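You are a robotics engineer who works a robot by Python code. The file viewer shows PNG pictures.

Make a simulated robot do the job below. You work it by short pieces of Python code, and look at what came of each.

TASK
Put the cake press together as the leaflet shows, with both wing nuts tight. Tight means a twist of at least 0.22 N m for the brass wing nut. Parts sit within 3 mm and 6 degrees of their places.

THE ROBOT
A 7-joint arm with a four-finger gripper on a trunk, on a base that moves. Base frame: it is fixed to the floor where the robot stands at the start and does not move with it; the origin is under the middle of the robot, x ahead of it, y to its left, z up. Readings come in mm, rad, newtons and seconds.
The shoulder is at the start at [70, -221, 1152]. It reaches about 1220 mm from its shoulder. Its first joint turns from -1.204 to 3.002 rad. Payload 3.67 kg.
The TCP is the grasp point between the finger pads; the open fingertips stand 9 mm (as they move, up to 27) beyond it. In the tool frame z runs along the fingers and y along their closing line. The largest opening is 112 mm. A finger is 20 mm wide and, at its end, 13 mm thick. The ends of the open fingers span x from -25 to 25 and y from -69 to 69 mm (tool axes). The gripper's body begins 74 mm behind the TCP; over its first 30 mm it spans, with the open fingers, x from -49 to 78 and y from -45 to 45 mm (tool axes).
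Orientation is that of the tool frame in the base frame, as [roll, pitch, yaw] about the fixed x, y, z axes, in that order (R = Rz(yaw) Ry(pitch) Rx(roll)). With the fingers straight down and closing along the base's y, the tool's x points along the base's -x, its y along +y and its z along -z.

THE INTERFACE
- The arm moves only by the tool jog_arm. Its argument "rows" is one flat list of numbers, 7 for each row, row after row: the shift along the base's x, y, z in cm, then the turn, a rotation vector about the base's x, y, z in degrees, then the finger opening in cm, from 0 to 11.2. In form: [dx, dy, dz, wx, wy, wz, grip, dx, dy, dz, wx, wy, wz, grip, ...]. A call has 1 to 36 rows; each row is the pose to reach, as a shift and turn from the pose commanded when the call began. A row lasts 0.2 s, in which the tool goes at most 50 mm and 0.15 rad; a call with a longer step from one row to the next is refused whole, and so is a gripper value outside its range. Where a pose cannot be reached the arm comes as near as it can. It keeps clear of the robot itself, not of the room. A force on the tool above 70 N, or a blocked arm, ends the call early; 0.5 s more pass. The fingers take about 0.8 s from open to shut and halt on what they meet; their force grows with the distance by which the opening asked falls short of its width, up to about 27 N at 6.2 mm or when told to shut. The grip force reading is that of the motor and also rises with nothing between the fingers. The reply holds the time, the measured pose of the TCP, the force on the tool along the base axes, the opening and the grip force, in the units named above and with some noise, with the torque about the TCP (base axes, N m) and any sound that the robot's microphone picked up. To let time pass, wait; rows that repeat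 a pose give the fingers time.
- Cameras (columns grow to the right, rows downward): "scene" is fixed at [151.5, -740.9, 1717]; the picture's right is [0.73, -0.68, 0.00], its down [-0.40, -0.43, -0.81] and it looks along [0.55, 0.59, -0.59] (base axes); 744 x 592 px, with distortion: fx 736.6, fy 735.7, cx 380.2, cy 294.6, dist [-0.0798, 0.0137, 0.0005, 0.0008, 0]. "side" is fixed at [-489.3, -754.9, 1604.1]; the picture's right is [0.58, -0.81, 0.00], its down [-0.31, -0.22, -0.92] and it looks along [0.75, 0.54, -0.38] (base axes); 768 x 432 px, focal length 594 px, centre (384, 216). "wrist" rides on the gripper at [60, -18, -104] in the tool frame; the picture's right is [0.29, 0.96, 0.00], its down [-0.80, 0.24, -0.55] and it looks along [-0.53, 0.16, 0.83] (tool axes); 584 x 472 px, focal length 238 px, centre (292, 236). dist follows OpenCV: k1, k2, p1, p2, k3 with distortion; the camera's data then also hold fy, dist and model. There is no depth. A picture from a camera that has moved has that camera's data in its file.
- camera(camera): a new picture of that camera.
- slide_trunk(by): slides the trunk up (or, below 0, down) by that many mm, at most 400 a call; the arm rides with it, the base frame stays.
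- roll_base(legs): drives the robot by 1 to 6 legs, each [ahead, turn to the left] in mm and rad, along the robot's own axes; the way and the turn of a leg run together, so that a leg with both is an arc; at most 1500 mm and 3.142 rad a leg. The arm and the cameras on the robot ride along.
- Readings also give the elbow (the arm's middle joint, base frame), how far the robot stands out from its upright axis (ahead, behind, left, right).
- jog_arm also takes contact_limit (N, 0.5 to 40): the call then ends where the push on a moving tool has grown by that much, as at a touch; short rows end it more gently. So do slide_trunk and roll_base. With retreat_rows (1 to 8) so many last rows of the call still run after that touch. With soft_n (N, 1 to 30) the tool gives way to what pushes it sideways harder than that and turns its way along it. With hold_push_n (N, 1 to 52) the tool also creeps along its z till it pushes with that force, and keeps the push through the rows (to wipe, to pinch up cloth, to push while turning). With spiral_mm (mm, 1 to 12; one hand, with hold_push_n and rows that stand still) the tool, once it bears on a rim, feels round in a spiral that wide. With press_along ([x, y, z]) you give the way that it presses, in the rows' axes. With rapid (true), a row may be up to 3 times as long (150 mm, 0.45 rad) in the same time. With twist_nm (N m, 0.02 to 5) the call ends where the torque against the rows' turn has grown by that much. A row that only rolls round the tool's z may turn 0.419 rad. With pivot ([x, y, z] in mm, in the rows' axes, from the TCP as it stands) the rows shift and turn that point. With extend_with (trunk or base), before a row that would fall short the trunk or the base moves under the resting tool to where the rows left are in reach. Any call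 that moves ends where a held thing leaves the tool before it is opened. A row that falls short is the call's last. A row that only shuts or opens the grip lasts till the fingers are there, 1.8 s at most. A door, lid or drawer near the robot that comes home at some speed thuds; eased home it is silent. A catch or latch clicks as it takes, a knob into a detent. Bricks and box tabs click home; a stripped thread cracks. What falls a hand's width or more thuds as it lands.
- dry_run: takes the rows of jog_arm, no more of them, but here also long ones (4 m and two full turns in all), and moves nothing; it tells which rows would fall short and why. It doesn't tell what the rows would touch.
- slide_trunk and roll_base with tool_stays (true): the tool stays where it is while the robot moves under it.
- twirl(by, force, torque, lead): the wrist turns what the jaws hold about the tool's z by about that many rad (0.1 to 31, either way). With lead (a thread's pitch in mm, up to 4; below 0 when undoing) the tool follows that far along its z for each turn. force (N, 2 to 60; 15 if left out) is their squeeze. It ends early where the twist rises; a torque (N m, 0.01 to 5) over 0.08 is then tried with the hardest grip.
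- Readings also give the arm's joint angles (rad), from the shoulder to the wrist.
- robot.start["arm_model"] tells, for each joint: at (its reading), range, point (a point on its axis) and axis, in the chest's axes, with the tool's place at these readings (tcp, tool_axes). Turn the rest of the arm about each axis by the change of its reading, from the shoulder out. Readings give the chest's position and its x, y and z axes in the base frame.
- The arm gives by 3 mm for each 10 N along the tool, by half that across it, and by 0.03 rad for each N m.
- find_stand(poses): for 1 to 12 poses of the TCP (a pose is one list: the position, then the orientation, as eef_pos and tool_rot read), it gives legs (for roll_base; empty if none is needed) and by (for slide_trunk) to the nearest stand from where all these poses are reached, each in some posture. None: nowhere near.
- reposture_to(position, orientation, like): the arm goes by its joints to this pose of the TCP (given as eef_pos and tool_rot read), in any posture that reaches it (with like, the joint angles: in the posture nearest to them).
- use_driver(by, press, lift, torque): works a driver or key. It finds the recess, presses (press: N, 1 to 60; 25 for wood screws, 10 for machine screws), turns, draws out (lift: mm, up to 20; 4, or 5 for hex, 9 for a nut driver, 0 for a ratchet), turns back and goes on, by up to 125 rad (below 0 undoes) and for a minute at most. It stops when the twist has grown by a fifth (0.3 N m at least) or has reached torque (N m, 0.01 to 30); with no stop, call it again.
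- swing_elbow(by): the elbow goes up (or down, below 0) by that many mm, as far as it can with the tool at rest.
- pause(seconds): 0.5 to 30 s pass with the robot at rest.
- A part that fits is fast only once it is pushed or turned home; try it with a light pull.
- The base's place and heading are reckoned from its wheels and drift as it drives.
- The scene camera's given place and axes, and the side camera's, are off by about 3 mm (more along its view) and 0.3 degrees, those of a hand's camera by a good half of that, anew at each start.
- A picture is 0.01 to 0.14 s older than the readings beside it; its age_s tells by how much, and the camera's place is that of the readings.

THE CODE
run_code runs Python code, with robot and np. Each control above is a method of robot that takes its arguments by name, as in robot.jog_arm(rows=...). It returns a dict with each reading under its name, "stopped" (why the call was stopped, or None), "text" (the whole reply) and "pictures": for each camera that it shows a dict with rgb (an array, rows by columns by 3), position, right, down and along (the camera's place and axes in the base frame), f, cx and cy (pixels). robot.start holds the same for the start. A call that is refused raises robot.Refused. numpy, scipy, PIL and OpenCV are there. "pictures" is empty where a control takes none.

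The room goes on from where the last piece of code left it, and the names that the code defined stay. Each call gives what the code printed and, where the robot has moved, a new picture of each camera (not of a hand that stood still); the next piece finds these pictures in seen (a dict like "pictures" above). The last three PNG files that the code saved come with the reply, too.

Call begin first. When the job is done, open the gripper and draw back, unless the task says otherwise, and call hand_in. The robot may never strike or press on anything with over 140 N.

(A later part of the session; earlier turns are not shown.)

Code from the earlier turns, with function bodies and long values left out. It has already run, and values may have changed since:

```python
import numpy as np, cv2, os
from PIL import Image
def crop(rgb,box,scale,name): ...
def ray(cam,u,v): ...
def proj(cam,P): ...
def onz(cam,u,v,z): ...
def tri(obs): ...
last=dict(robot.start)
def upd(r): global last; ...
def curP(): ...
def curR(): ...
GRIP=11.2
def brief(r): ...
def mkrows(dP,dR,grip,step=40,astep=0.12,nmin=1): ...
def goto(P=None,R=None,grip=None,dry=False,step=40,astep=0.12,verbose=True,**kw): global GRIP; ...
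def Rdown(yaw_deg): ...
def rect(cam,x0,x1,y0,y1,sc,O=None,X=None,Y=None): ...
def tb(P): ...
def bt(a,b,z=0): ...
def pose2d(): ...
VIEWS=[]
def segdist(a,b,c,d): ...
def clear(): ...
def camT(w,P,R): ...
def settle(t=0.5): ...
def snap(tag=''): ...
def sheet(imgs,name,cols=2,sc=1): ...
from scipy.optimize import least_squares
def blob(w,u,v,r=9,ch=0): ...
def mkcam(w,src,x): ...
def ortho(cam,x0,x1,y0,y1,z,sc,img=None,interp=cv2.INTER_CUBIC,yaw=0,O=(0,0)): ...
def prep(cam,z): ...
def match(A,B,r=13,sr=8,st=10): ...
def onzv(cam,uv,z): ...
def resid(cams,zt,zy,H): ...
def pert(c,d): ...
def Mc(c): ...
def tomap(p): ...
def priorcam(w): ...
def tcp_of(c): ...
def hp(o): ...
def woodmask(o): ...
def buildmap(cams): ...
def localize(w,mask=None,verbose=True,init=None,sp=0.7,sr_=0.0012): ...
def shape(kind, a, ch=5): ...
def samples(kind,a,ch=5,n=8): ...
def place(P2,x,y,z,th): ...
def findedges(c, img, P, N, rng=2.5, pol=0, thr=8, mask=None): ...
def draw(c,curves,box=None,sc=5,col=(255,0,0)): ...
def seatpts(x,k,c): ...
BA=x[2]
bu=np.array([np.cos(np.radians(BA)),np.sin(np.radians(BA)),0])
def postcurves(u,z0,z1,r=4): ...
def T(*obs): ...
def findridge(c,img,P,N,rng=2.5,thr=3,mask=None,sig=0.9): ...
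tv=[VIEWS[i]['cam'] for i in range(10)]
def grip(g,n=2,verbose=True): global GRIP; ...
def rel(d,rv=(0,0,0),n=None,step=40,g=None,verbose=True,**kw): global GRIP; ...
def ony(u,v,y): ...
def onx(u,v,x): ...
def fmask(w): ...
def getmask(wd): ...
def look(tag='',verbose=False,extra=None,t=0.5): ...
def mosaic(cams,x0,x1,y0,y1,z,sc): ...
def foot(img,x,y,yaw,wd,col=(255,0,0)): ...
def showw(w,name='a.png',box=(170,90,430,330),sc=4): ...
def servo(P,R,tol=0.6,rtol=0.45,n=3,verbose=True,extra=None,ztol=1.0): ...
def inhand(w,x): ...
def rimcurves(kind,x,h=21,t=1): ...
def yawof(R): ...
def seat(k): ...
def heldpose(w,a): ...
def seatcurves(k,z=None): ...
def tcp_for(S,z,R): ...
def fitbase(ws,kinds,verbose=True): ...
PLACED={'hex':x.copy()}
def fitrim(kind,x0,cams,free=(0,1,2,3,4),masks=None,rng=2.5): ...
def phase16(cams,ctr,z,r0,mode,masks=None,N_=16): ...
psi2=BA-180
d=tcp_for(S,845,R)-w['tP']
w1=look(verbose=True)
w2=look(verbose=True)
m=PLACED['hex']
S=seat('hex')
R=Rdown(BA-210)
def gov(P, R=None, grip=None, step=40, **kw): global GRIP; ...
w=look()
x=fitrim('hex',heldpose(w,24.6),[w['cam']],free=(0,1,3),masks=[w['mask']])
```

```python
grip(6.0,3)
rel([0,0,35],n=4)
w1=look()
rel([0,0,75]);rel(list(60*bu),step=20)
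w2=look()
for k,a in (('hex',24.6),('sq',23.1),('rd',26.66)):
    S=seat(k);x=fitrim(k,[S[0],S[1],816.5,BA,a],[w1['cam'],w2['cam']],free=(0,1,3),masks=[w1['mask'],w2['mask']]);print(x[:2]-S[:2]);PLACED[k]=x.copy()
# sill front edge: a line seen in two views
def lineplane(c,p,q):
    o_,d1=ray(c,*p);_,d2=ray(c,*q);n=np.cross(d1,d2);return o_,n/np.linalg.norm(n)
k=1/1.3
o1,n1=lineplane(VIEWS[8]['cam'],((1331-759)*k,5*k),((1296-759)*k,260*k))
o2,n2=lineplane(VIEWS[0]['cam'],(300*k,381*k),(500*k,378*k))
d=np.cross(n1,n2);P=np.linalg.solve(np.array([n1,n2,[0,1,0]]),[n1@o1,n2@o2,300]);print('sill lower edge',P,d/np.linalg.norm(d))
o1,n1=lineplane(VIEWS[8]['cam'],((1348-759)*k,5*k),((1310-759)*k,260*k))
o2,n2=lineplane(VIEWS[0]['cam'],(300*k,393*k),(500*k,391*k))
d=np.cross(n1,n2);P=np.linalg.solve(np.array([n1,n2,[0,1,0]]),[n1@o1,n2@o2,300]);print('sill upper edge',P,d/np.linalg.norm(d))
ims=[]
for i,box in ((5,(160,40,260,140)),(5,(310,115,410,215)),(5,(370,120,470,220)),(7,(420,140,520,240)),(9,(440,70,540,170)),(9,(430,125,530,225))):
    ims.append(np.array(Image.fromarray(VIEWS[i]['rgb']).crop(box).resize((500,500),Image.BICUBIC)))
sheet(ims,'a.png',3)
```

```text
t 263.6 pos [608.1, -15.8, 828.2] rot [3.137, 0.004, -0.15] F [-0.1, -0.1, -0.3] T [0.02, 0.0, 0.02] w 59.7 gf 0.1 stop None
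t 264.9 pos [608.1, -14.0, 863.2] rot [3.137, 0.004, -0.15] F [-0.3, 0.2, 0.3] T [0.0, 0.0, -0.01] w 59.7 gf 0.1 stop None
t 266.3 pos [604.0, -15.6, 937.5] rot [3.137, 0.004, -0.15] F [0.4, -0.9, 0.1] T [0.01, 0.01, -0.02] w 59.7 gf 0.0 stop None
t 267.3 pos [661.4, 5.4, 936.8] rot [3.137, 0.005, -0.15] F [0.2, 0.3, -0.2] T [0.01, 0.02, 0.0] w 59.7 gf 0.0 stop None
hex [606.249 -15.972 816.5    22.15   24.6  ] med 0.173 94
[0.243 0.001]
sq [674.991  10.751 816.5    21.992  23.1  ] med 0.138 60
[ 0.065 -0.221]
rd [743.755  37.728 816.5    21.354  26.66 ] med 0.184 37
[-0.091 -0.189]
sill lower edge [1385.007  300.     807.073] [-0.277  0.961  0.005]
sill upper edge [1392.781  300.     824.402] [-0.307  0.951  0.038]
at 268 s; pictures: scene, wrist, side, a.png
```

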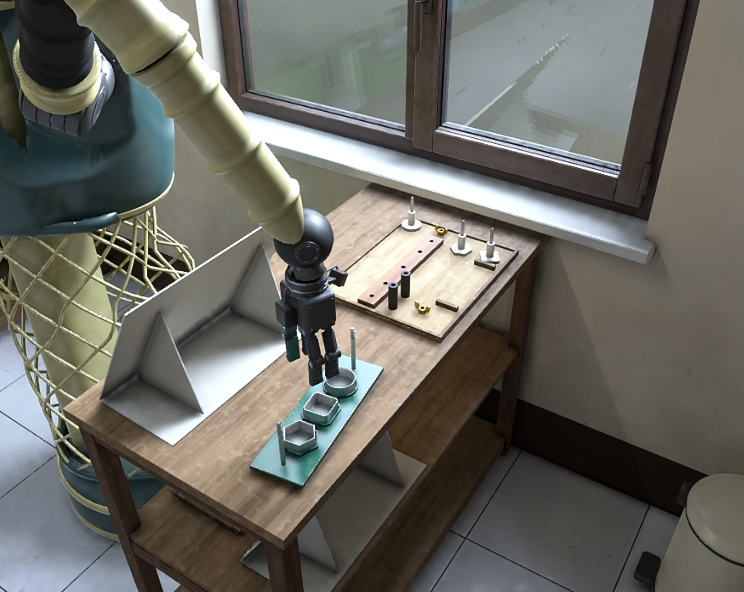

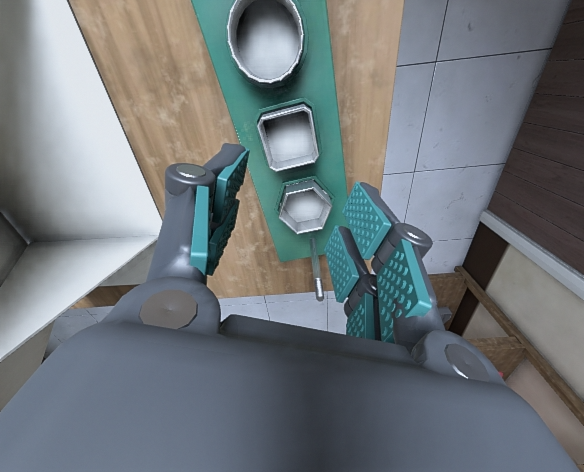

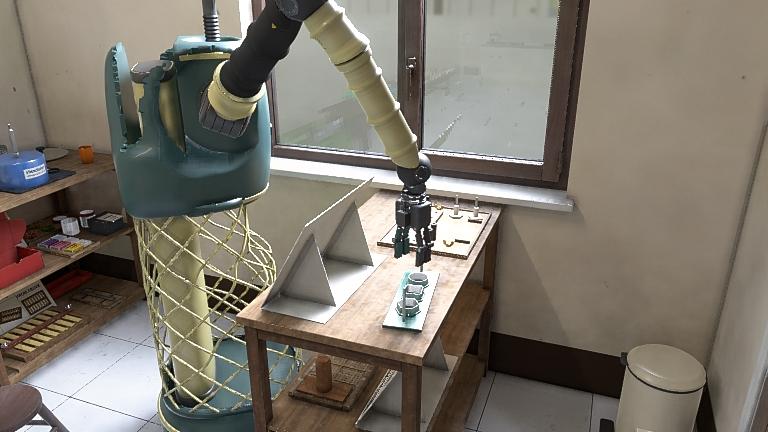

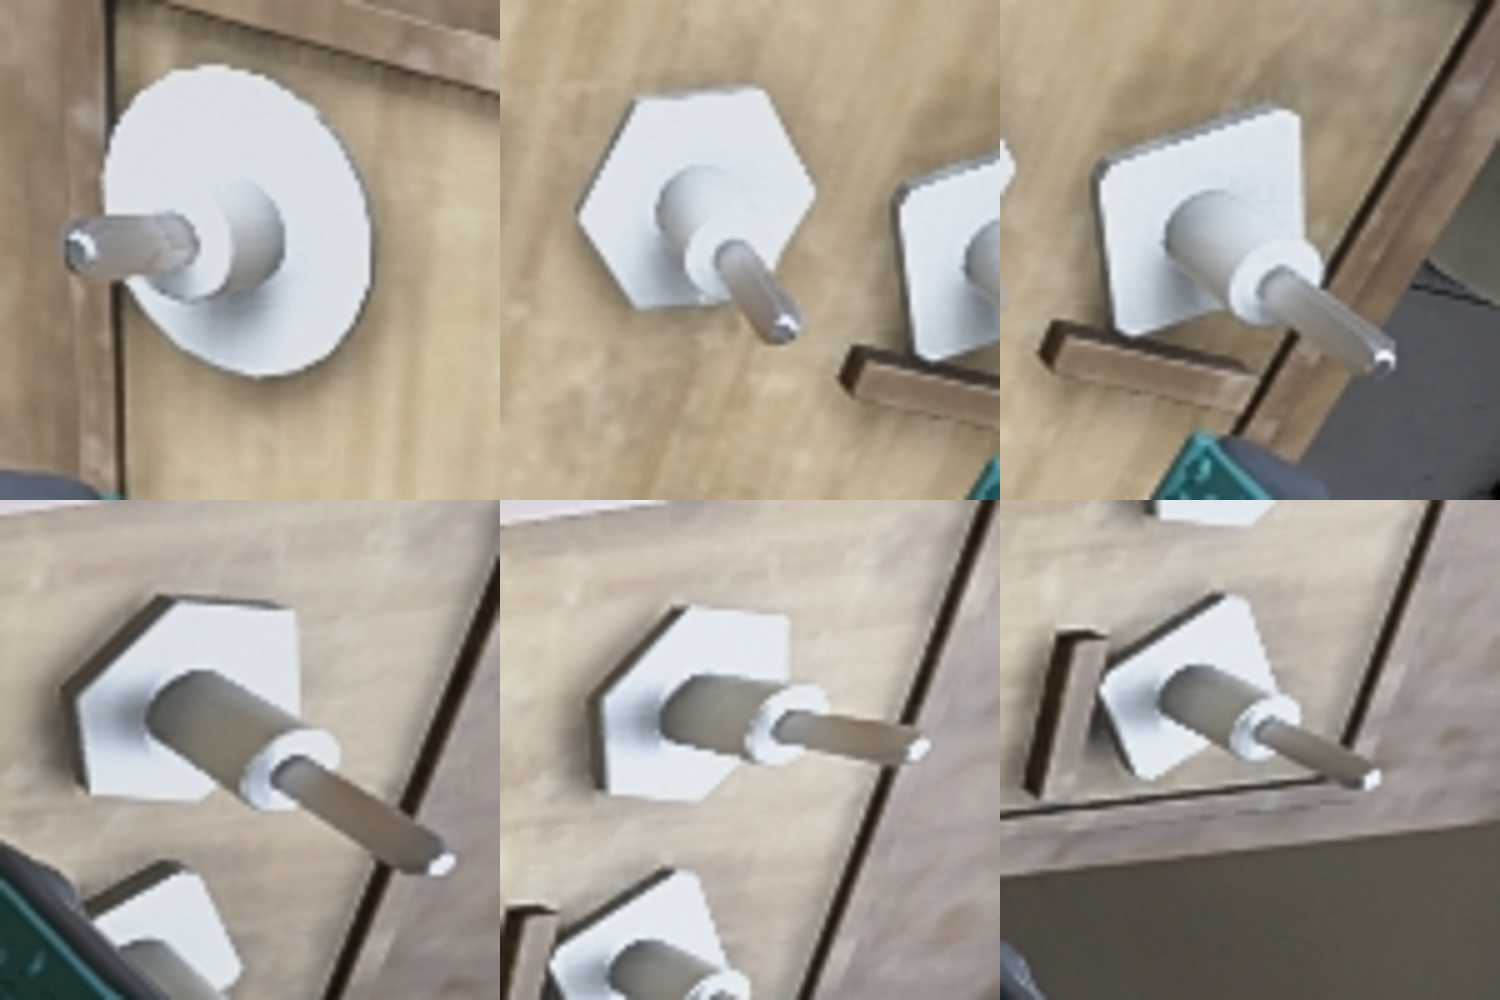

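```python
print('hex collar',T((5,310+222/5,115+256/5),(7,420+289/5,140+268/5),(9,440+288/5,70+224/5)))
print('hex tip',T((5,310+284/5,115+324/5),(7,420+441/5,140+361/5),(9,440+417/5,70+245/5)))
def fitdisc(kind,x0,cams,free=(0,1,2,3,4),masks=None,rng=2.5,ch=3,stem=True):
    x=np.array(x0,float);x0=x.copy();free=[i for i in free if not(kind=='rd' and i==3)]
    def pts(x):
        P2,N2=samples(kind,x[4],ch);return place(P2,x[0],x[1],x[2],x[3]),place(N2,0,0,0,x[3])
    for it in range(4):
        P,N=pts(x);E=[]
        for i,c in enumerate(cams):
            e,n,ok=findedges(c,c['rgb'][...,2].astype(float),P,N,rng if it<2 else 1.5,-1,10,None if masks is None else masks[i])
            if stem:
                a,b=proj(c,[[x[0],x[1],x[2]],[x[0],x[1],x[2]+75]]);uv=proj(c,P);t=np.clip((uv-a)@(b-a)/((b-a)@(b-a)),0,1)
                rad=10*c['f']/((np.array([x[0],x[1],x[2]+35])-c['position'])@c['along'])
                ok&=np.linalg.norm(uv-a-t[:,None]*(b-a),axis=1)>rad+1
            E.append((c,e,n,ok))
        def f(y):
            z=x.copy();z[free]=y;P=pts(z)[0]
            return np.concatenate([((proj(c,P)-e)*n).sum(1)[ok] for c,e,n,ok in E]+[(y-x0[free])*0.1])
        oo=least_squares(f,x[free],loss='soft_l1',f_scale=.2);x[free]=oo.x
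    print(kind,x,'med',np.median(abs(oo.fun)).round(3),len(oo.fun));return x
PL={'hex':fitdisc('hex',[1248.5,189.1,799,30,22.5],tv),'sq':fitdisc('sq',[1270.7,122,799,43,21],tv),'rd':fitdisc('rd',[1243.2,344.8,799,0,24.5],tv)}
```

```text
hex collar (array([1247.7,  189.7,  836.7]), array([0.9, 0.2, 0.9]))
hex tip (array([1249. ,  189.4,  874.4]), array([0.1, 0.1, 0.2]))
hex [1248.373  189.148  801.039   32.02    22.43 ] med 0.088 375
sq [1270.061  121.946  800.894   45.82    20.945] med 0.077 209
rd [1243.205  344.575  800.851    0.      24.554] med 0.127 206
at 268 s; pictures: none, as the robot has not moved
```

```python
p=PL['hex'];psi=-150
r=goto([950,100,960],Rdown(-170),grip=3.4);clear()
r=goto([p[0],p[1],960],Rdown(psi));clear()
gov([p[0],p[1],925],Rdown(psi),step=15)
w=servo([p[0],p[1],915],Rdown(psi),n=2,tol=0.8);clear()
x=fitdisc('hex',p,[w['cam']],free=(0,1,3),masks=[w['mask']])
showw(w)
```

```text
t 270.0 pos [947.1, 99.5, 959.0] rot [-3.134, -0.004, 0.173] F [-0.1, 0.2, 0.2] T [0.01, -0.02, -0.01] w 33.4 gf 0.1 stop None
clear fore 232 upper 384 elbow [ 668.7  164.5 1567.3] joints [2.402, 0.501, 0.14, 1.995, 2.234, 0.59, -0.311]
t 272.1 pos [1253.8, 190.8, 962.6] rot [-3.139, 0.008, 0.522] F [0.9, 0.5, -0.4] T [-0.04, 0.03, -0.03] w 33.4 gf 0.0 stop None
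clear fore 364 upper 357 elbow [ 879.   214.3 1480.3] joints [2.093, 0.169, 0.541, 1.497, 2.374, 0.855, -0.511]
t 273.5 pos [1247.2, 187.7, 922.7] rot [3.141, 0.003, 0.525] F [0.5, 0.0, 0.2] T [-0.01, -0.01, -0.02] w 33.4 gf 0.1 stop None
  err [ 2.45  0.73 -8.85] [ 0.02 -0.04 -0.04] n 99
  err [-0.36 -0.52 -0.18] [-0.02 -0.06 -0.04] n 91
clear fore 339 upper 343 elbow [ 890.4  205.7 1454.9] joints [2.033, 0.169, 0.527, 1.496, 2.334, 0.796, -0.492]
hex [1248.514  189.172  801.039   32.454   22.43 ] med 0.148 32
at 275 s; pictures: scene, wrist, side, a.png
```

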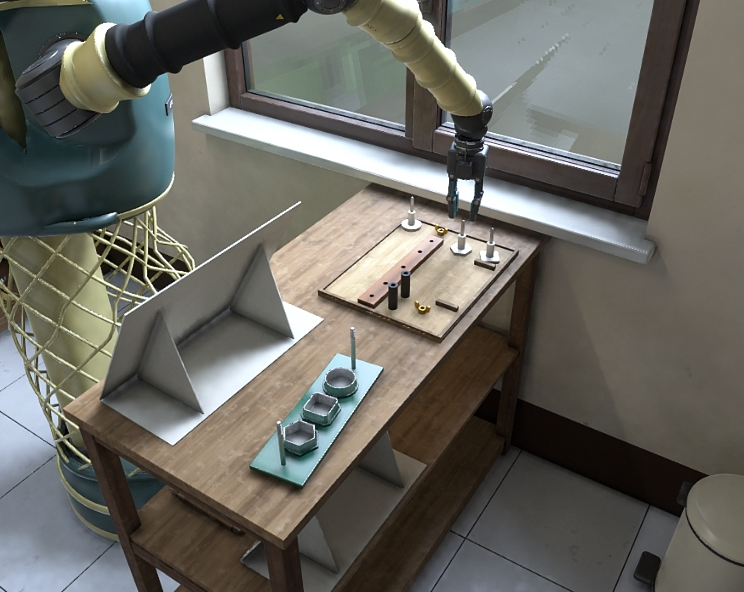

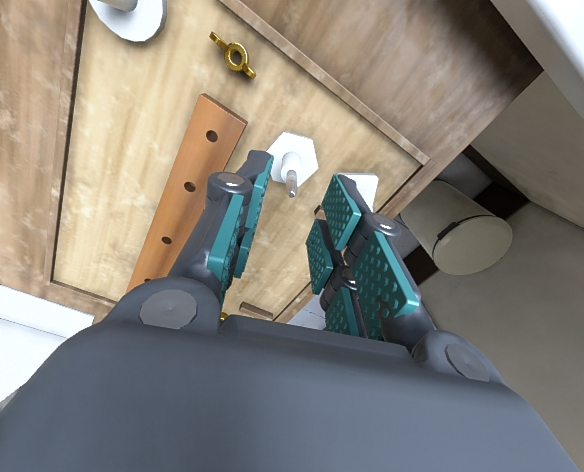

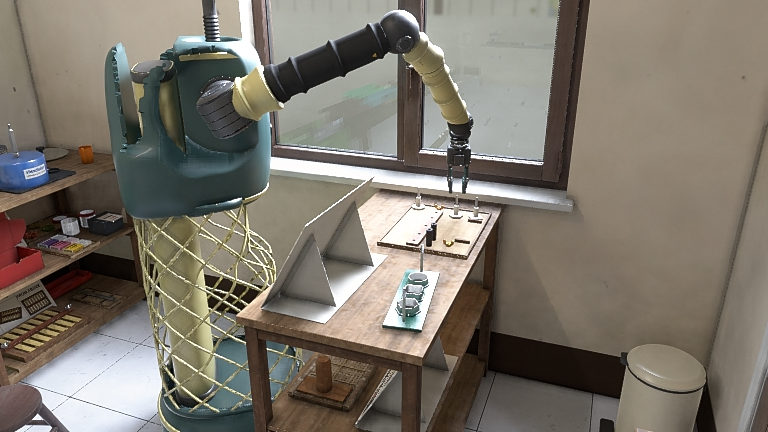

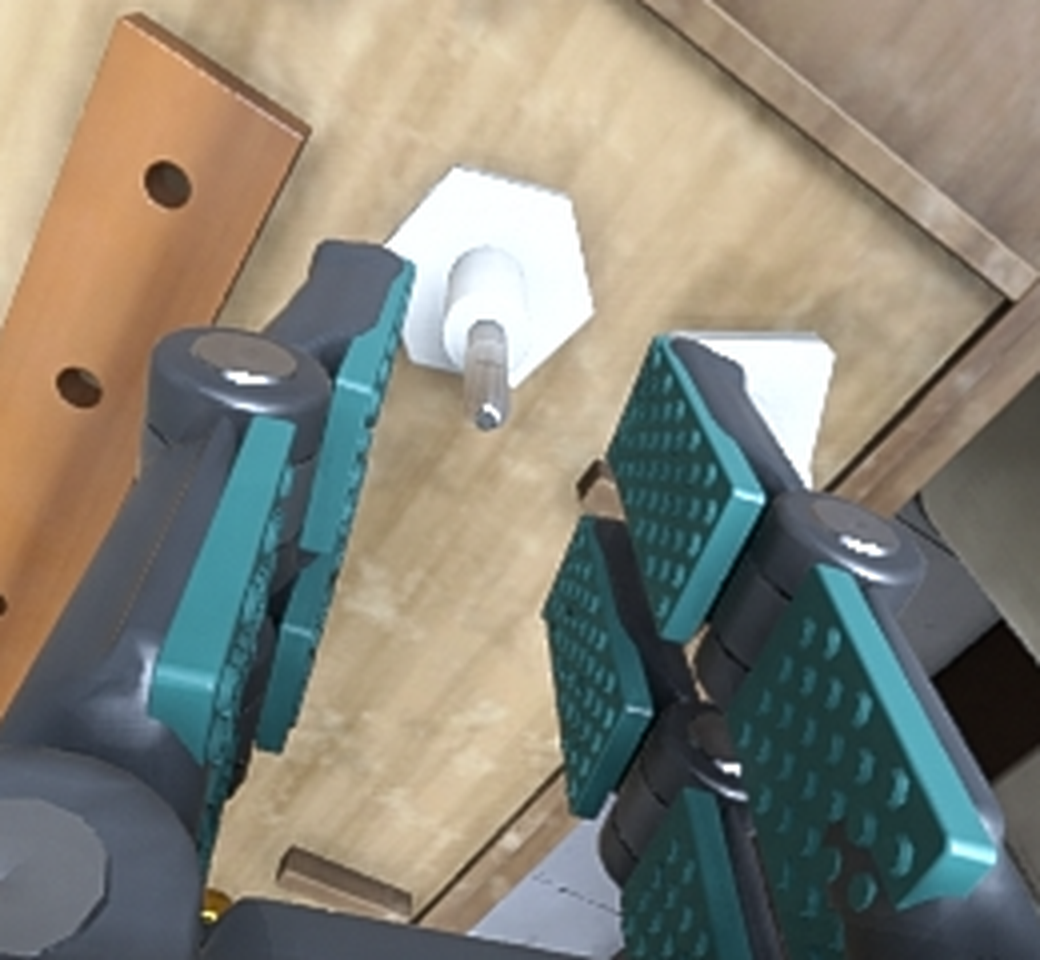

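```python
gov([p[0],p[1],870],step=10,contact_limit=4)
gov([p[0],p[1],845],step=6,contact_limit=4)
w=servo([p[0],p[1],845],Rdown(psi),n=3,tol=0.5)
x0=fitdisc('hex',p,[w['cam']],free=(0,1,3),masks=[w['mask']])
def disccurves(kind,x,ch=3): return [place(shape(kind,x[4],ch),x[0],x[1],x[2],x[3])]
ims=[draw(w['cam'],disccurves('hex',x0),box=(225,130,365,290),sc=5)]
grip(2.0,2);grip(1.3,2);grip(0.4,3)
w=look();brief(last)
IH=np.array([0,-0.1,w['tP'][2]-801.0]);IA=p[3]-yawof(w['tR'])
x=fitdisc('hex',heldpose(w,22.43),[w['cam']],free=(0,1,3),masks=[w['mask']]);print(inhand(w,x))
ims.append(draw(w['cam'],disccurves('hex',x),box=(225,130,365,290),sc=5));sheet(ims,'a.png')
```

```text
t 277.9 pos [1249.6, 189.5, 867.8] rot [3.141, 0.003, 0.525] F [-0.9, -0.3, -0.2] T [-0.01, 0.0, 0.0] w 33.4 gf 0.0 stop None
t 279.8 pos [1249.6, 187.3, 842.8] rot [3.141, 0.003, 0.525] F [-0.2, 0.3, -0.1] T [0.01, 0.01, 0.0] w 33.4 gf 0.0 stop None
  err [-0.23  0.99  0.54] [ 0.01 -0.13 -0.01] n 29
  err [0.89 1.45 0.24] [-0.04 -0.04 -0.05] n 32
  err [0.04 0.78 0.41] [ 0.07 -0.13 -0.05] n 30
  err [ 0.05 -0.08 -0.07] [ 0.03 -0.1  -0.03] n 31
hex [1248.035  189.202  801.039   31.714   22.43 ] med 0.031 19
t 284.9 pos [1248.2, 189.4, 841.8] rot [3.141, 0.001, 0.525] F [0.1, -0.1, 0.9] T [0.01, 0.0, -0.02] w 19.5 gf 0.0 stop None
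t 285.7 pos [1249.4, 188.9, 844.3] rot [3.141, 0.001, 0.525] F [0.2, 0.1, 0.5] T [-0.01, 0.0, -0.03] w 14.7 gf 4.6 stop None
t 286.7 pos [1250.2, 189.1, 844.0] rot [3.141, 0.001, 0.525] F [-0.1, 0.8, 0.6] T [0.0, -0.01, 0.0] w 14.7 gf 23.6 stop None
t 287.2 pos [1250.2, 189.1, 844.0] rot [3.141, 0.001, 0.525] F [0.0, -0.7, -0.2] T [-0.01, 0.02, 0.03] w 14.7 gf 23.9 stop None
hex [1248.9    189.141  801.      32.155   22.43 ] med 0.015 11
(array([-0.082, -0.097, 43.823]), np.float64(182.10530678727807))
at 287 s; pictures: scene, wrist, side, a.png
```

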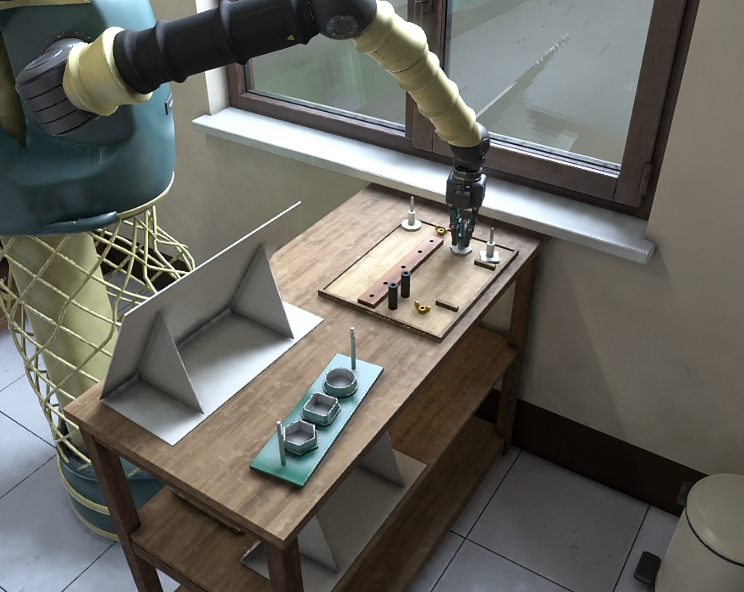

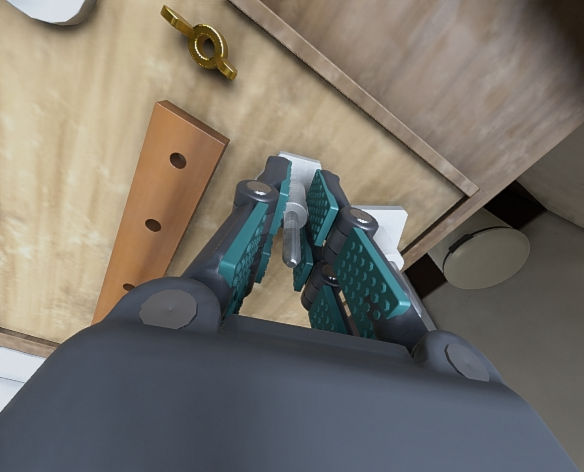

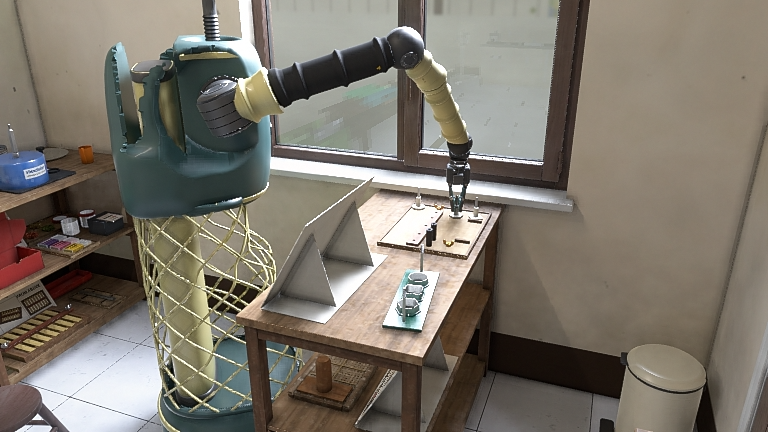

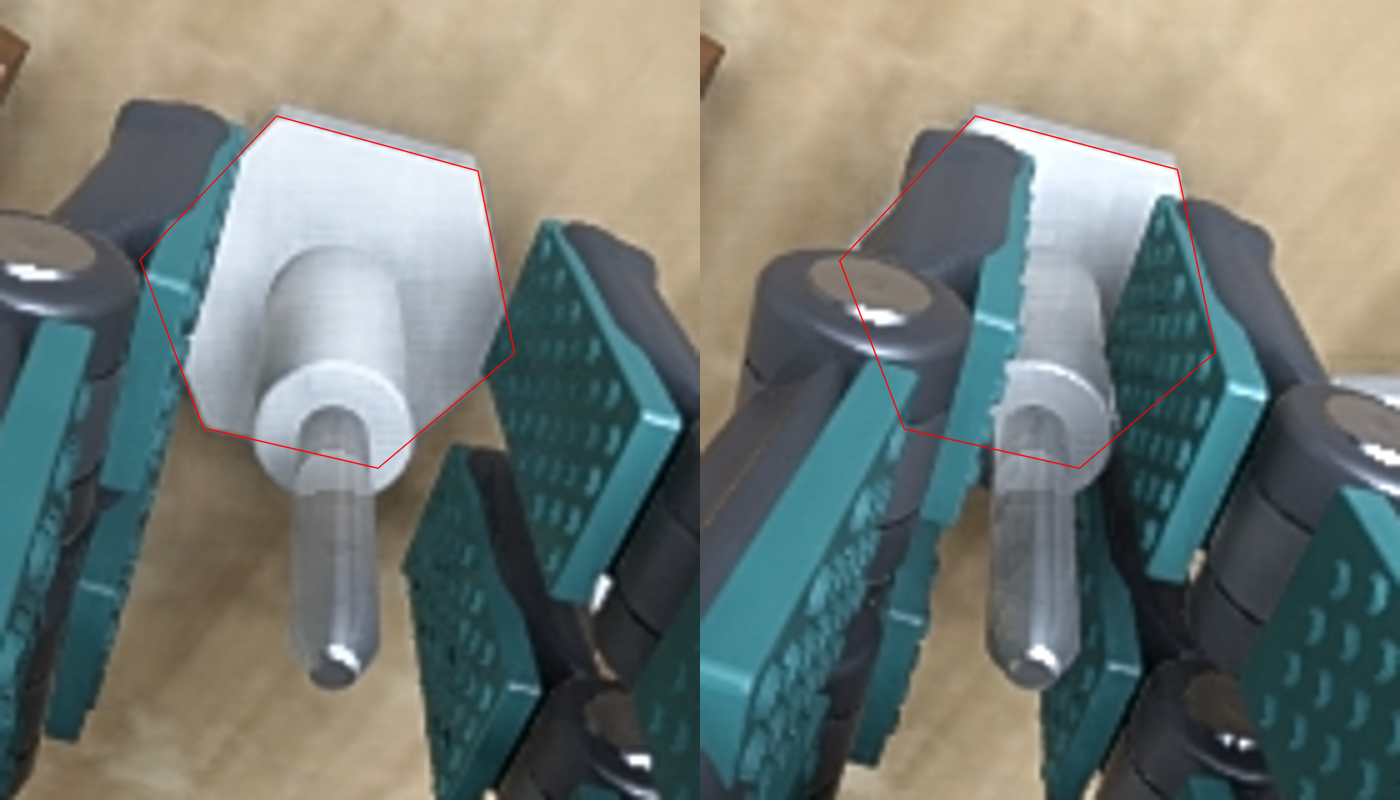

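```python
IH=np.array([-0.05,-0.1,43.82]);IA=182.05
wgrip=w
r=rel([0,0,15],n=3);r=rel([0,0,120])
S=PLACED['hex'];psi2=21.8-IA
r=goto([950,100,980],Rdown(psi2));clear()
r=goto([S[0],S[1],975],Rdown(psi2));clear()
gov([S[0],S[1],950],Rdown(psi2),step=10)
gov([S[0],S[1],885],Rdown(psi2),step=15);clear()
w=look(verbose=True)
x=fitdisc('hex',heldpose(w,22.43),[w['cam']],free=(0,1,3),masks=[w['mask']]);print(inhand(w,x))
def mcurves(k,t=-1.2):
    x=PLACED[k];return [place(shape(k,x[4]+t,3.3),x[0],x[1],816.55,x[3])]
Image.fromarray(draw(w['cam'],disccurves('hex',x)+mcurves('hex'),box=(225,100,365,290),sc=5)).save('a.png')
```

```text
t 288.2 pos [1247.5, 188.8, 858.7] rot [3.141, 0.001, 0.525] F [0.4, 0.5, -0.5] T [0.0, 0.0, -0.02] w 14.7 gf 24.2 stop None
t 290.0 pos [1244.0, 189.3, 982.0] rot [3.141, 0.001, 0.525] F [0.6, 0.6, -0.2] T [0.0, 0.02, 0.02] w 14.7 gf 23.8 stop None
t 292.6 pos [956.8, 101.6, 979.2] rot [3.14, -0.003, 0.34] F [0.9, -0.4, -0.7] T [-0.02, 0.01, -0.02] w 14.7 gf 23.5 stop None
clear fore 246 upper 387 elbow [ 649.5  163.7 1570.1] joints [2.424, 0.531, 0.18, 1.997, 2.189, 0.648, -0.435]
t 295.7 pos [604.1, -19.1, 973.9] rot [3.14, 0.0, 0.341] F [0.1, 1.1, -0.6] T [0.01, -0.02, -0.02] w 14.7 gf 23.4 stop None
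clear fore 263 upper 402 elbow [ 406.   196.2 1579.3] joints [2.885, 0.805, -0.567, 2.032, 2.213, 0.599, -1.075]
t 297.2 pos [604.4, -15.3, 948.8] rot [-3.14, -0.002, 0.352] F [0.3, 0.3, -0.9] T [0.05, 0.03, 0.02] w 14.7 gf 23.5 stop None
t 299.1 pos [608.5, -15.4, 883.0] rot [-3.139, 0.0, 0.341] F [-0.4, -0.7, 0.3] T [0.07, 0.0, -0.01] w 14.7 gf 23.0 stop None
clear fore 220 upper 381 elbow [ 453.7  146.4 1530.4] joints [2.653, 0.843, -0.497, 2.004, 2.14, 0.436, -0.991]
loc n 170 med 0.041 d [ 0.21 -0.42  0.43] [-0.03 -0.    0.04]
hex [608.291 -13.823 840.782  21.631  22.43 ] med 0.0 3
(array([-0.05, -0.1 , 43.82]), np.float64(182.05))
at 300 s; pictures: scene, wrist, side, a.png
```

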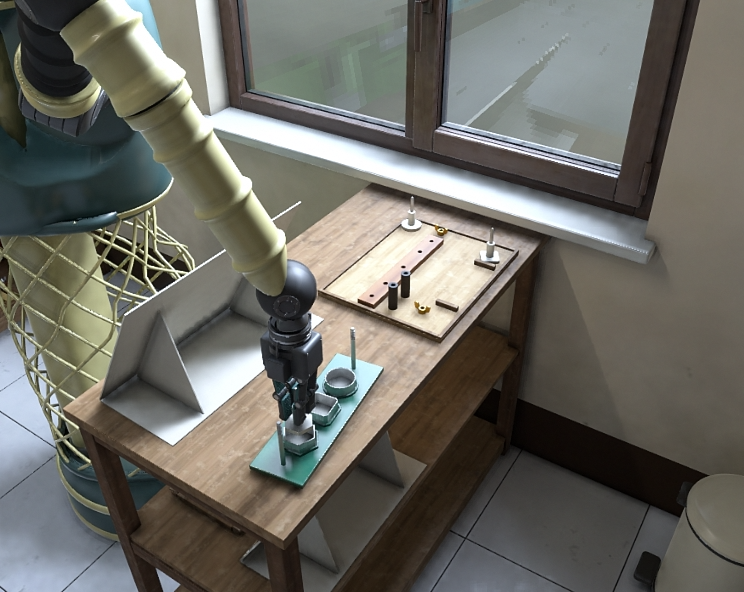

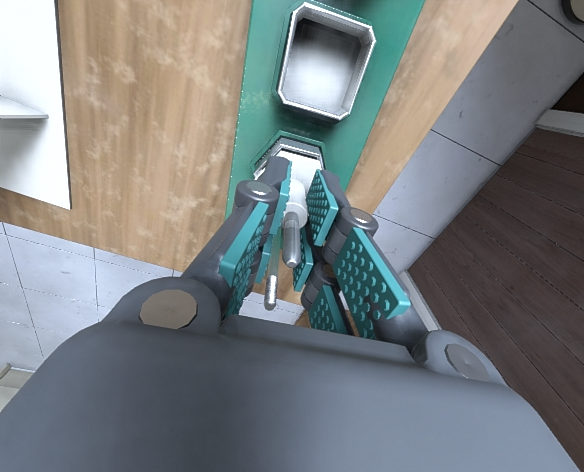

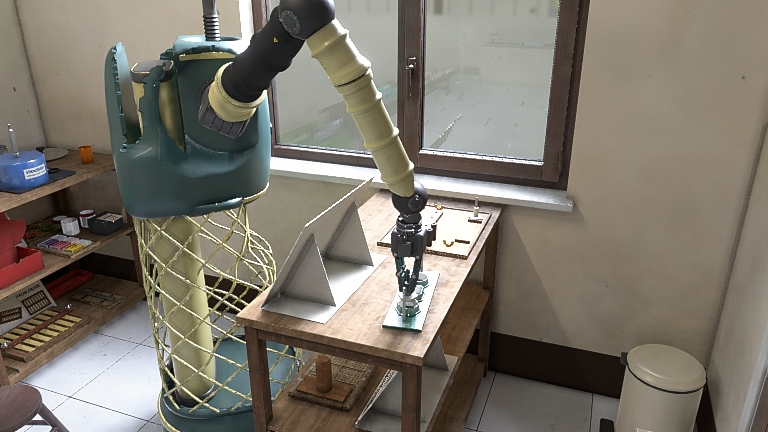

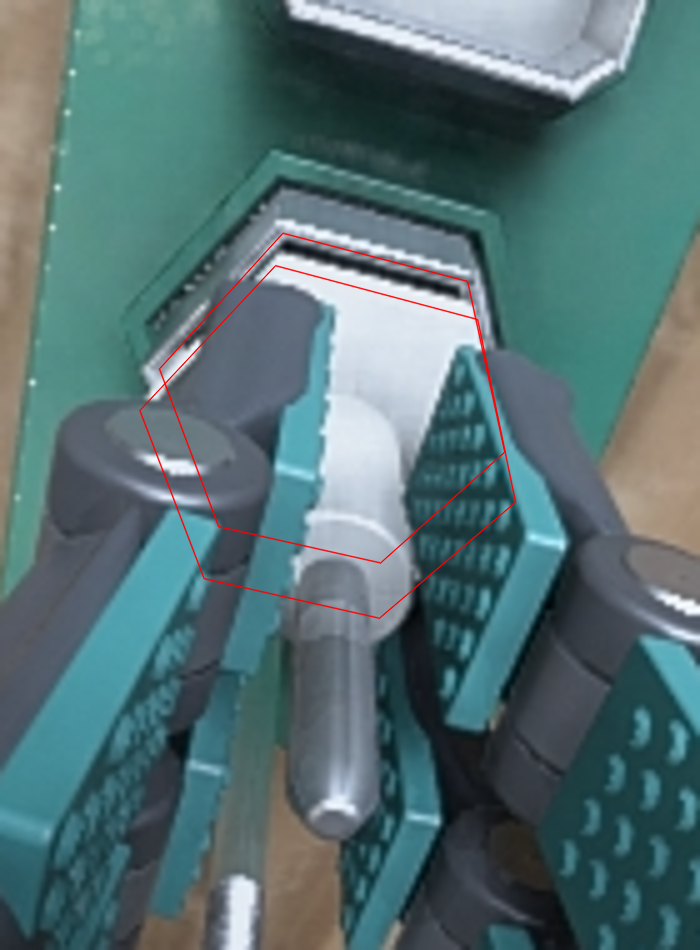

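```python
R=Rdown(psi2)
gov(tcp_for(S,872,R),step=4)
w=servo(tcp_for(S,871.5,R),R,tol=0.45,n=4)
r=rel([0,0,-8],n=8,contact_limit=3)
w=look();print(w['tP'],heldpose(w,22.43)[:2]-S[:2])
if r['stopped'] is None:
    d=tcp_for(S,846,R)-w['tP'];d[:2]*=0.7
    r=rel(d,n=14,contact_limit=3)
    w=look();print(w['tP'],heldpose(w,22.43)[:2]-S[:2])
brief(last)
Image.fromarray(draw(w['cam'],mcurves('hex'),box=(225,120,365,290),sc=5)).save('a.png')
```

```text
t 301.1 pos [606.1, -16.0, 871.1] rot [-3.139, 0.0, 0.341] F [0.0, -0.3, -0.2] T [0.02, -0.02, 0.02] w 14.7 gf 23.2 stop None
  err [ 1.16 -0.22 -0.13] [-0.11 -0.05  0.17] n 162
  err [0.05 0.4  0.62] [-0.12 -0.03  0.18] n 164
t 304.5 pos [606.1, -14.0, 863.4] rot [-3.139, 0.0, 0.341] F [-0.1, -0.3, -0.8] T [0.01, 0.0, -0.04] w 14.7 gf 22.9 stop None
[605.538 -15.451 863.571] [-0.817  0.692]
t 308.4 pos [606.3, -16.1, 848.5] rot [-3.139, 0.0, 0.341] F [0.0, -0.4, -0.1] T [0.01, 0.01, -0.01] w 14.7 gf 23.5 stop stopped in row 14: the force on the tool changed by as much as was asked; the commanded pose now lies on the row's line, as far along as the tool got
[605.905 -15.782 848.259] [-0.426  0.377]
t 308.9 pos [606.4, -16.2, 848.5] rot [-3.139, 0.0, 0.341] F [0.1, -0.8, -0.3] T [0.0, 0.02, -0.01] w 14.7 gf 23.6 stop None
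at 309 s; pictures: scene, wrist, side, a.png
```

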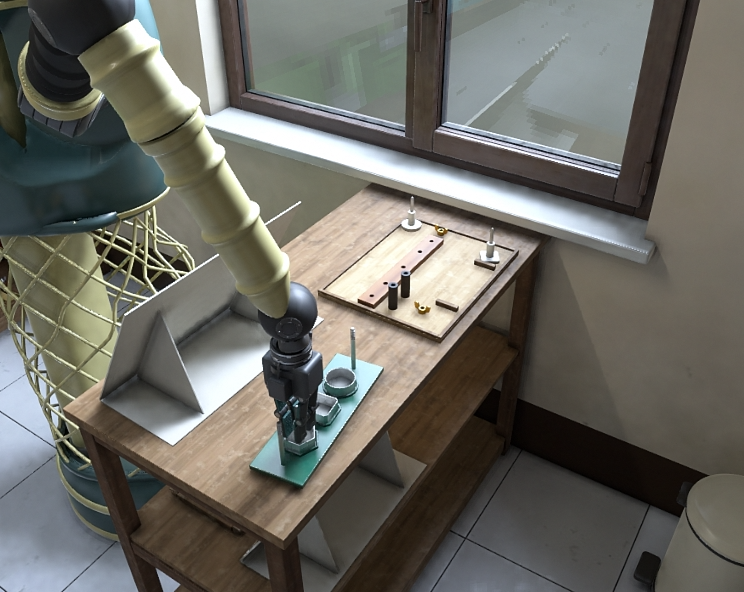

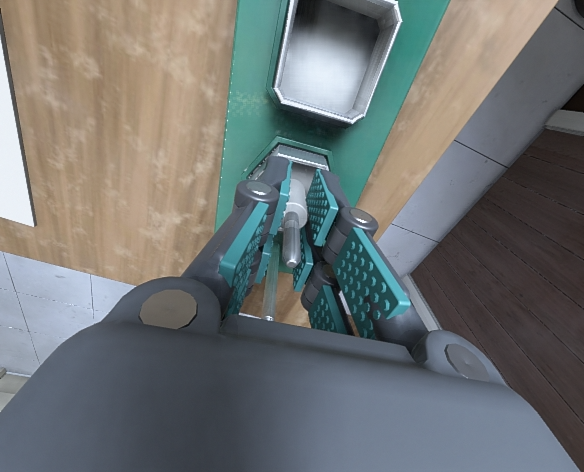

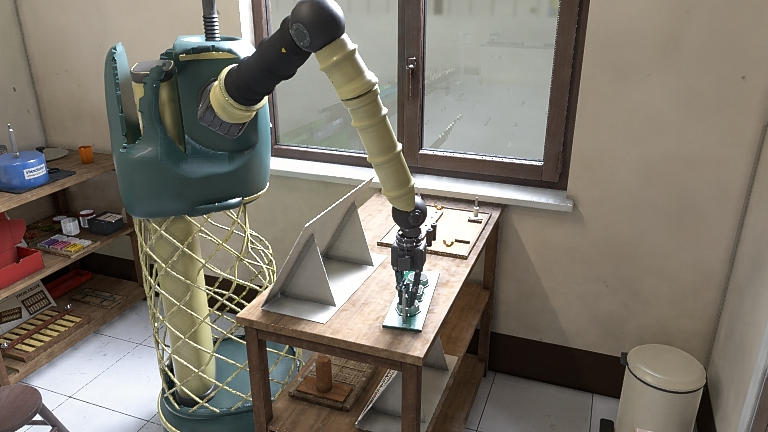

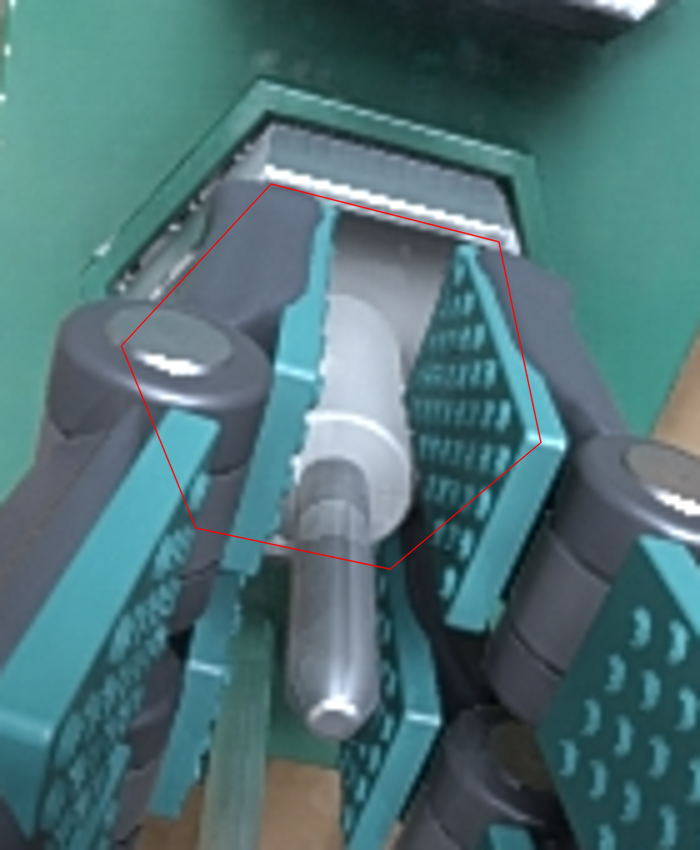

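```python
grip(2.0,2,False);grip(3.4,2)
rel([0,0,85],step=15)
w=look();showw(w,'b.png',(220,100,380,260),4)
rel([0,0,35])
def approach_plunger(k,psi):
    p=PL[k]
    r=goto([950,100,970],Rdown(-160),grip=3.4);clear()
    r=goto([p[0],p[1],965],Rdown(psi));clear()
    gov([p[0],p[1],945],Rdown(psi),step=10)
    gov([p[0],p[1],915],Rdown(psi),step=10)
    w=servo([p[0],p[1],915],Rdown(psi),n=1,tol=1.0);clear()
    x=fitdisc(k,p,[w['cam']],free=(0,1,3),masks=[w['mask']])
    assert np.linalg.norm(x[:2]-p[:2])<1.0
    gov([p[0],p[1],870],step=10,contact_limit=4);assert last['stopped'] is None
    gov([p[0],p[1],845],step=6,contact_limit=4);assert last['stopped'] is None
    w=servo([p[0],p[1],845],Rdown(psi),n=3,tol=0.5)
    return w
def close_plunger(k,w):
    global IH,IA
    p=PL[k]
    x0=fitdisc(k,p,[w['cam']],free=(0,1,3),masks=[w['mask']])
    ims=[draw(w['cam'],disccurves(k,x0),box=(225,130,365,290),sc=5)]
    grip(2.0,2,False);grip(1.3,2,False);grip(0.4,3,False)
    w=look();brief(last)
    IH=np.array([0,-0.1,w['tP'][2]-801.0]);IA=p[3]-yawof(w['tR'])
    x=fitdisc(k,heldpose(w,p[4]),[w['cam']],free=(0,1,3),masks=[w['mask']]);print(inhand(w,x),IA)
    ims.append(draw(w['cam'],disccurves(k,x),box=(225,130,365,290),sc=5));sheet(ims,'a.png')
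    return w
w=approach_plunger('sq',-134.2)
w=close_plunger('sq',w)
```

```text
t 310.5 pos [606.7, -16.2, 848.6] rot [3.141, 0.006, 0.343] F [-0.1, -0.3, -0.2] T [0.0, -0.02, 0.03] w 34.4 gf 0.0 stop None
t 312.2 pos [606.4, -18.4, 933.0] rot [3.141, 0.006, 0.343] F [-0.3, 0.8, 0.0] T [-0.03, -0.01, 0.01] w 34.4 gf 0.0 stop None
t 314.1 pos [605.0, -18.0, 966.1] rot [3.141, 0.006, 0.343] F [0.4, -0.2, 0.2] T [0.02, -0.02, 0.01] w 34.4 gf 0.1 stop None
t 317.3 pos [954.0, 103.0, 970.7] rot [-3.141, -0.001, 0.348] F [0.6, -0.4, -0.9] T [0.0, 0.04, -0.01] w 34.4 gf 0.1 stop None
clear fore 239 upper 394 elbow [ 700.3  192.7 1590.8] joints [2.429, 0.407, 0.079, 1.998, 2.386, 0.534, -0.592]
t 319.6 pos [1265.0, 117.2, 965.3] rot [-3.139, -0.001, 0.804] F [-1.1, 0.7, -0.1] T [-0.02, 0.0, 0.01] w 34.4 gf 0.1 stop None
clear fore 368 upper 345 elbow [ 879.   201.  1459.5] joints [2.047, 0.185, 0.499, 1.339, 2.457, 0.908, -0.96]
t 321.2 pos [1271.4, 125.2, 945.6] rot [-3.139, -0.001, 0.804] F [0.2, 0.2, -0.3] T [-0.01, 0.0, -0.02] w 34.4 gf 0.0 stop None
t 323.1 pos [1272.6, 121.7, 912.2] rot [3.136, 0.001, 0.795] F [0.2, -1.8, 0.6] T [0.01, -0.04, 0.03] w 34.4 gf 0.2 stop None
  err [-2.17 -0.4   0.82] [0.31 0.09 0.14] n 98
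  err [ 0.64  0.87 -0.46] [0.32 0.15 0.16] n 95
clear fore 345 upper 331 elbow [ 898.9  199.2 1431.9] joints [1.983, 0.164, 0.485, 1.321, 2.433, 0.848, -0.932]
sq [1270.155  122.08   800.894   45.323   20.945] med 0.052 23
t 327.3 pos [1270.2, 122.7, 869.4] rot [3.136, 0.003, 0.795] F [0.3, -0.1, 0.8] T [0.03, -0.02, 0.03] w 34.4 gf 0.0 stop None
t 329.2 pos [1269.6, 123.1, 843.2] rot [3.138, 0.004, 0.796] F [0.2, -1.5, 0.7] T [0.04, 0.01, 0.02] w 34.4 gf 0.0 stop None
  err [ 0.6  -0.66  0.51] [0.33 0.18 0.13] n 81
  err [ 0.63 -0.36  0.81] [0.34 0.17 0.14] n 83
  err [-0.59 -0.19 -0.37] [0.3  0.17 0.13] n 83
  err [0.21 0.85 0.28] [0.34 0.11 0.13] n 85
sq [1269.799  121.939  800.894   45.727   20.945] med 0.012 14
t 336.7 pos [1269.2, 119.8, 844.3] rot [3.137, 0.002, 0.796] F [-0.2, 1.5, 0.0] T [0.0, 0.03, 0.02] w 14.6 gf 24.0 stop None
sq [1268.889  120.884  801.      45.596   20.945] med 0.006 8
(array([-0.051, -0.1  , 43.885]), np.float64(179.9705344741958)) 180.19416683878026
at 337 s; pictures: scene, wrist, side, b.png, a.png
```

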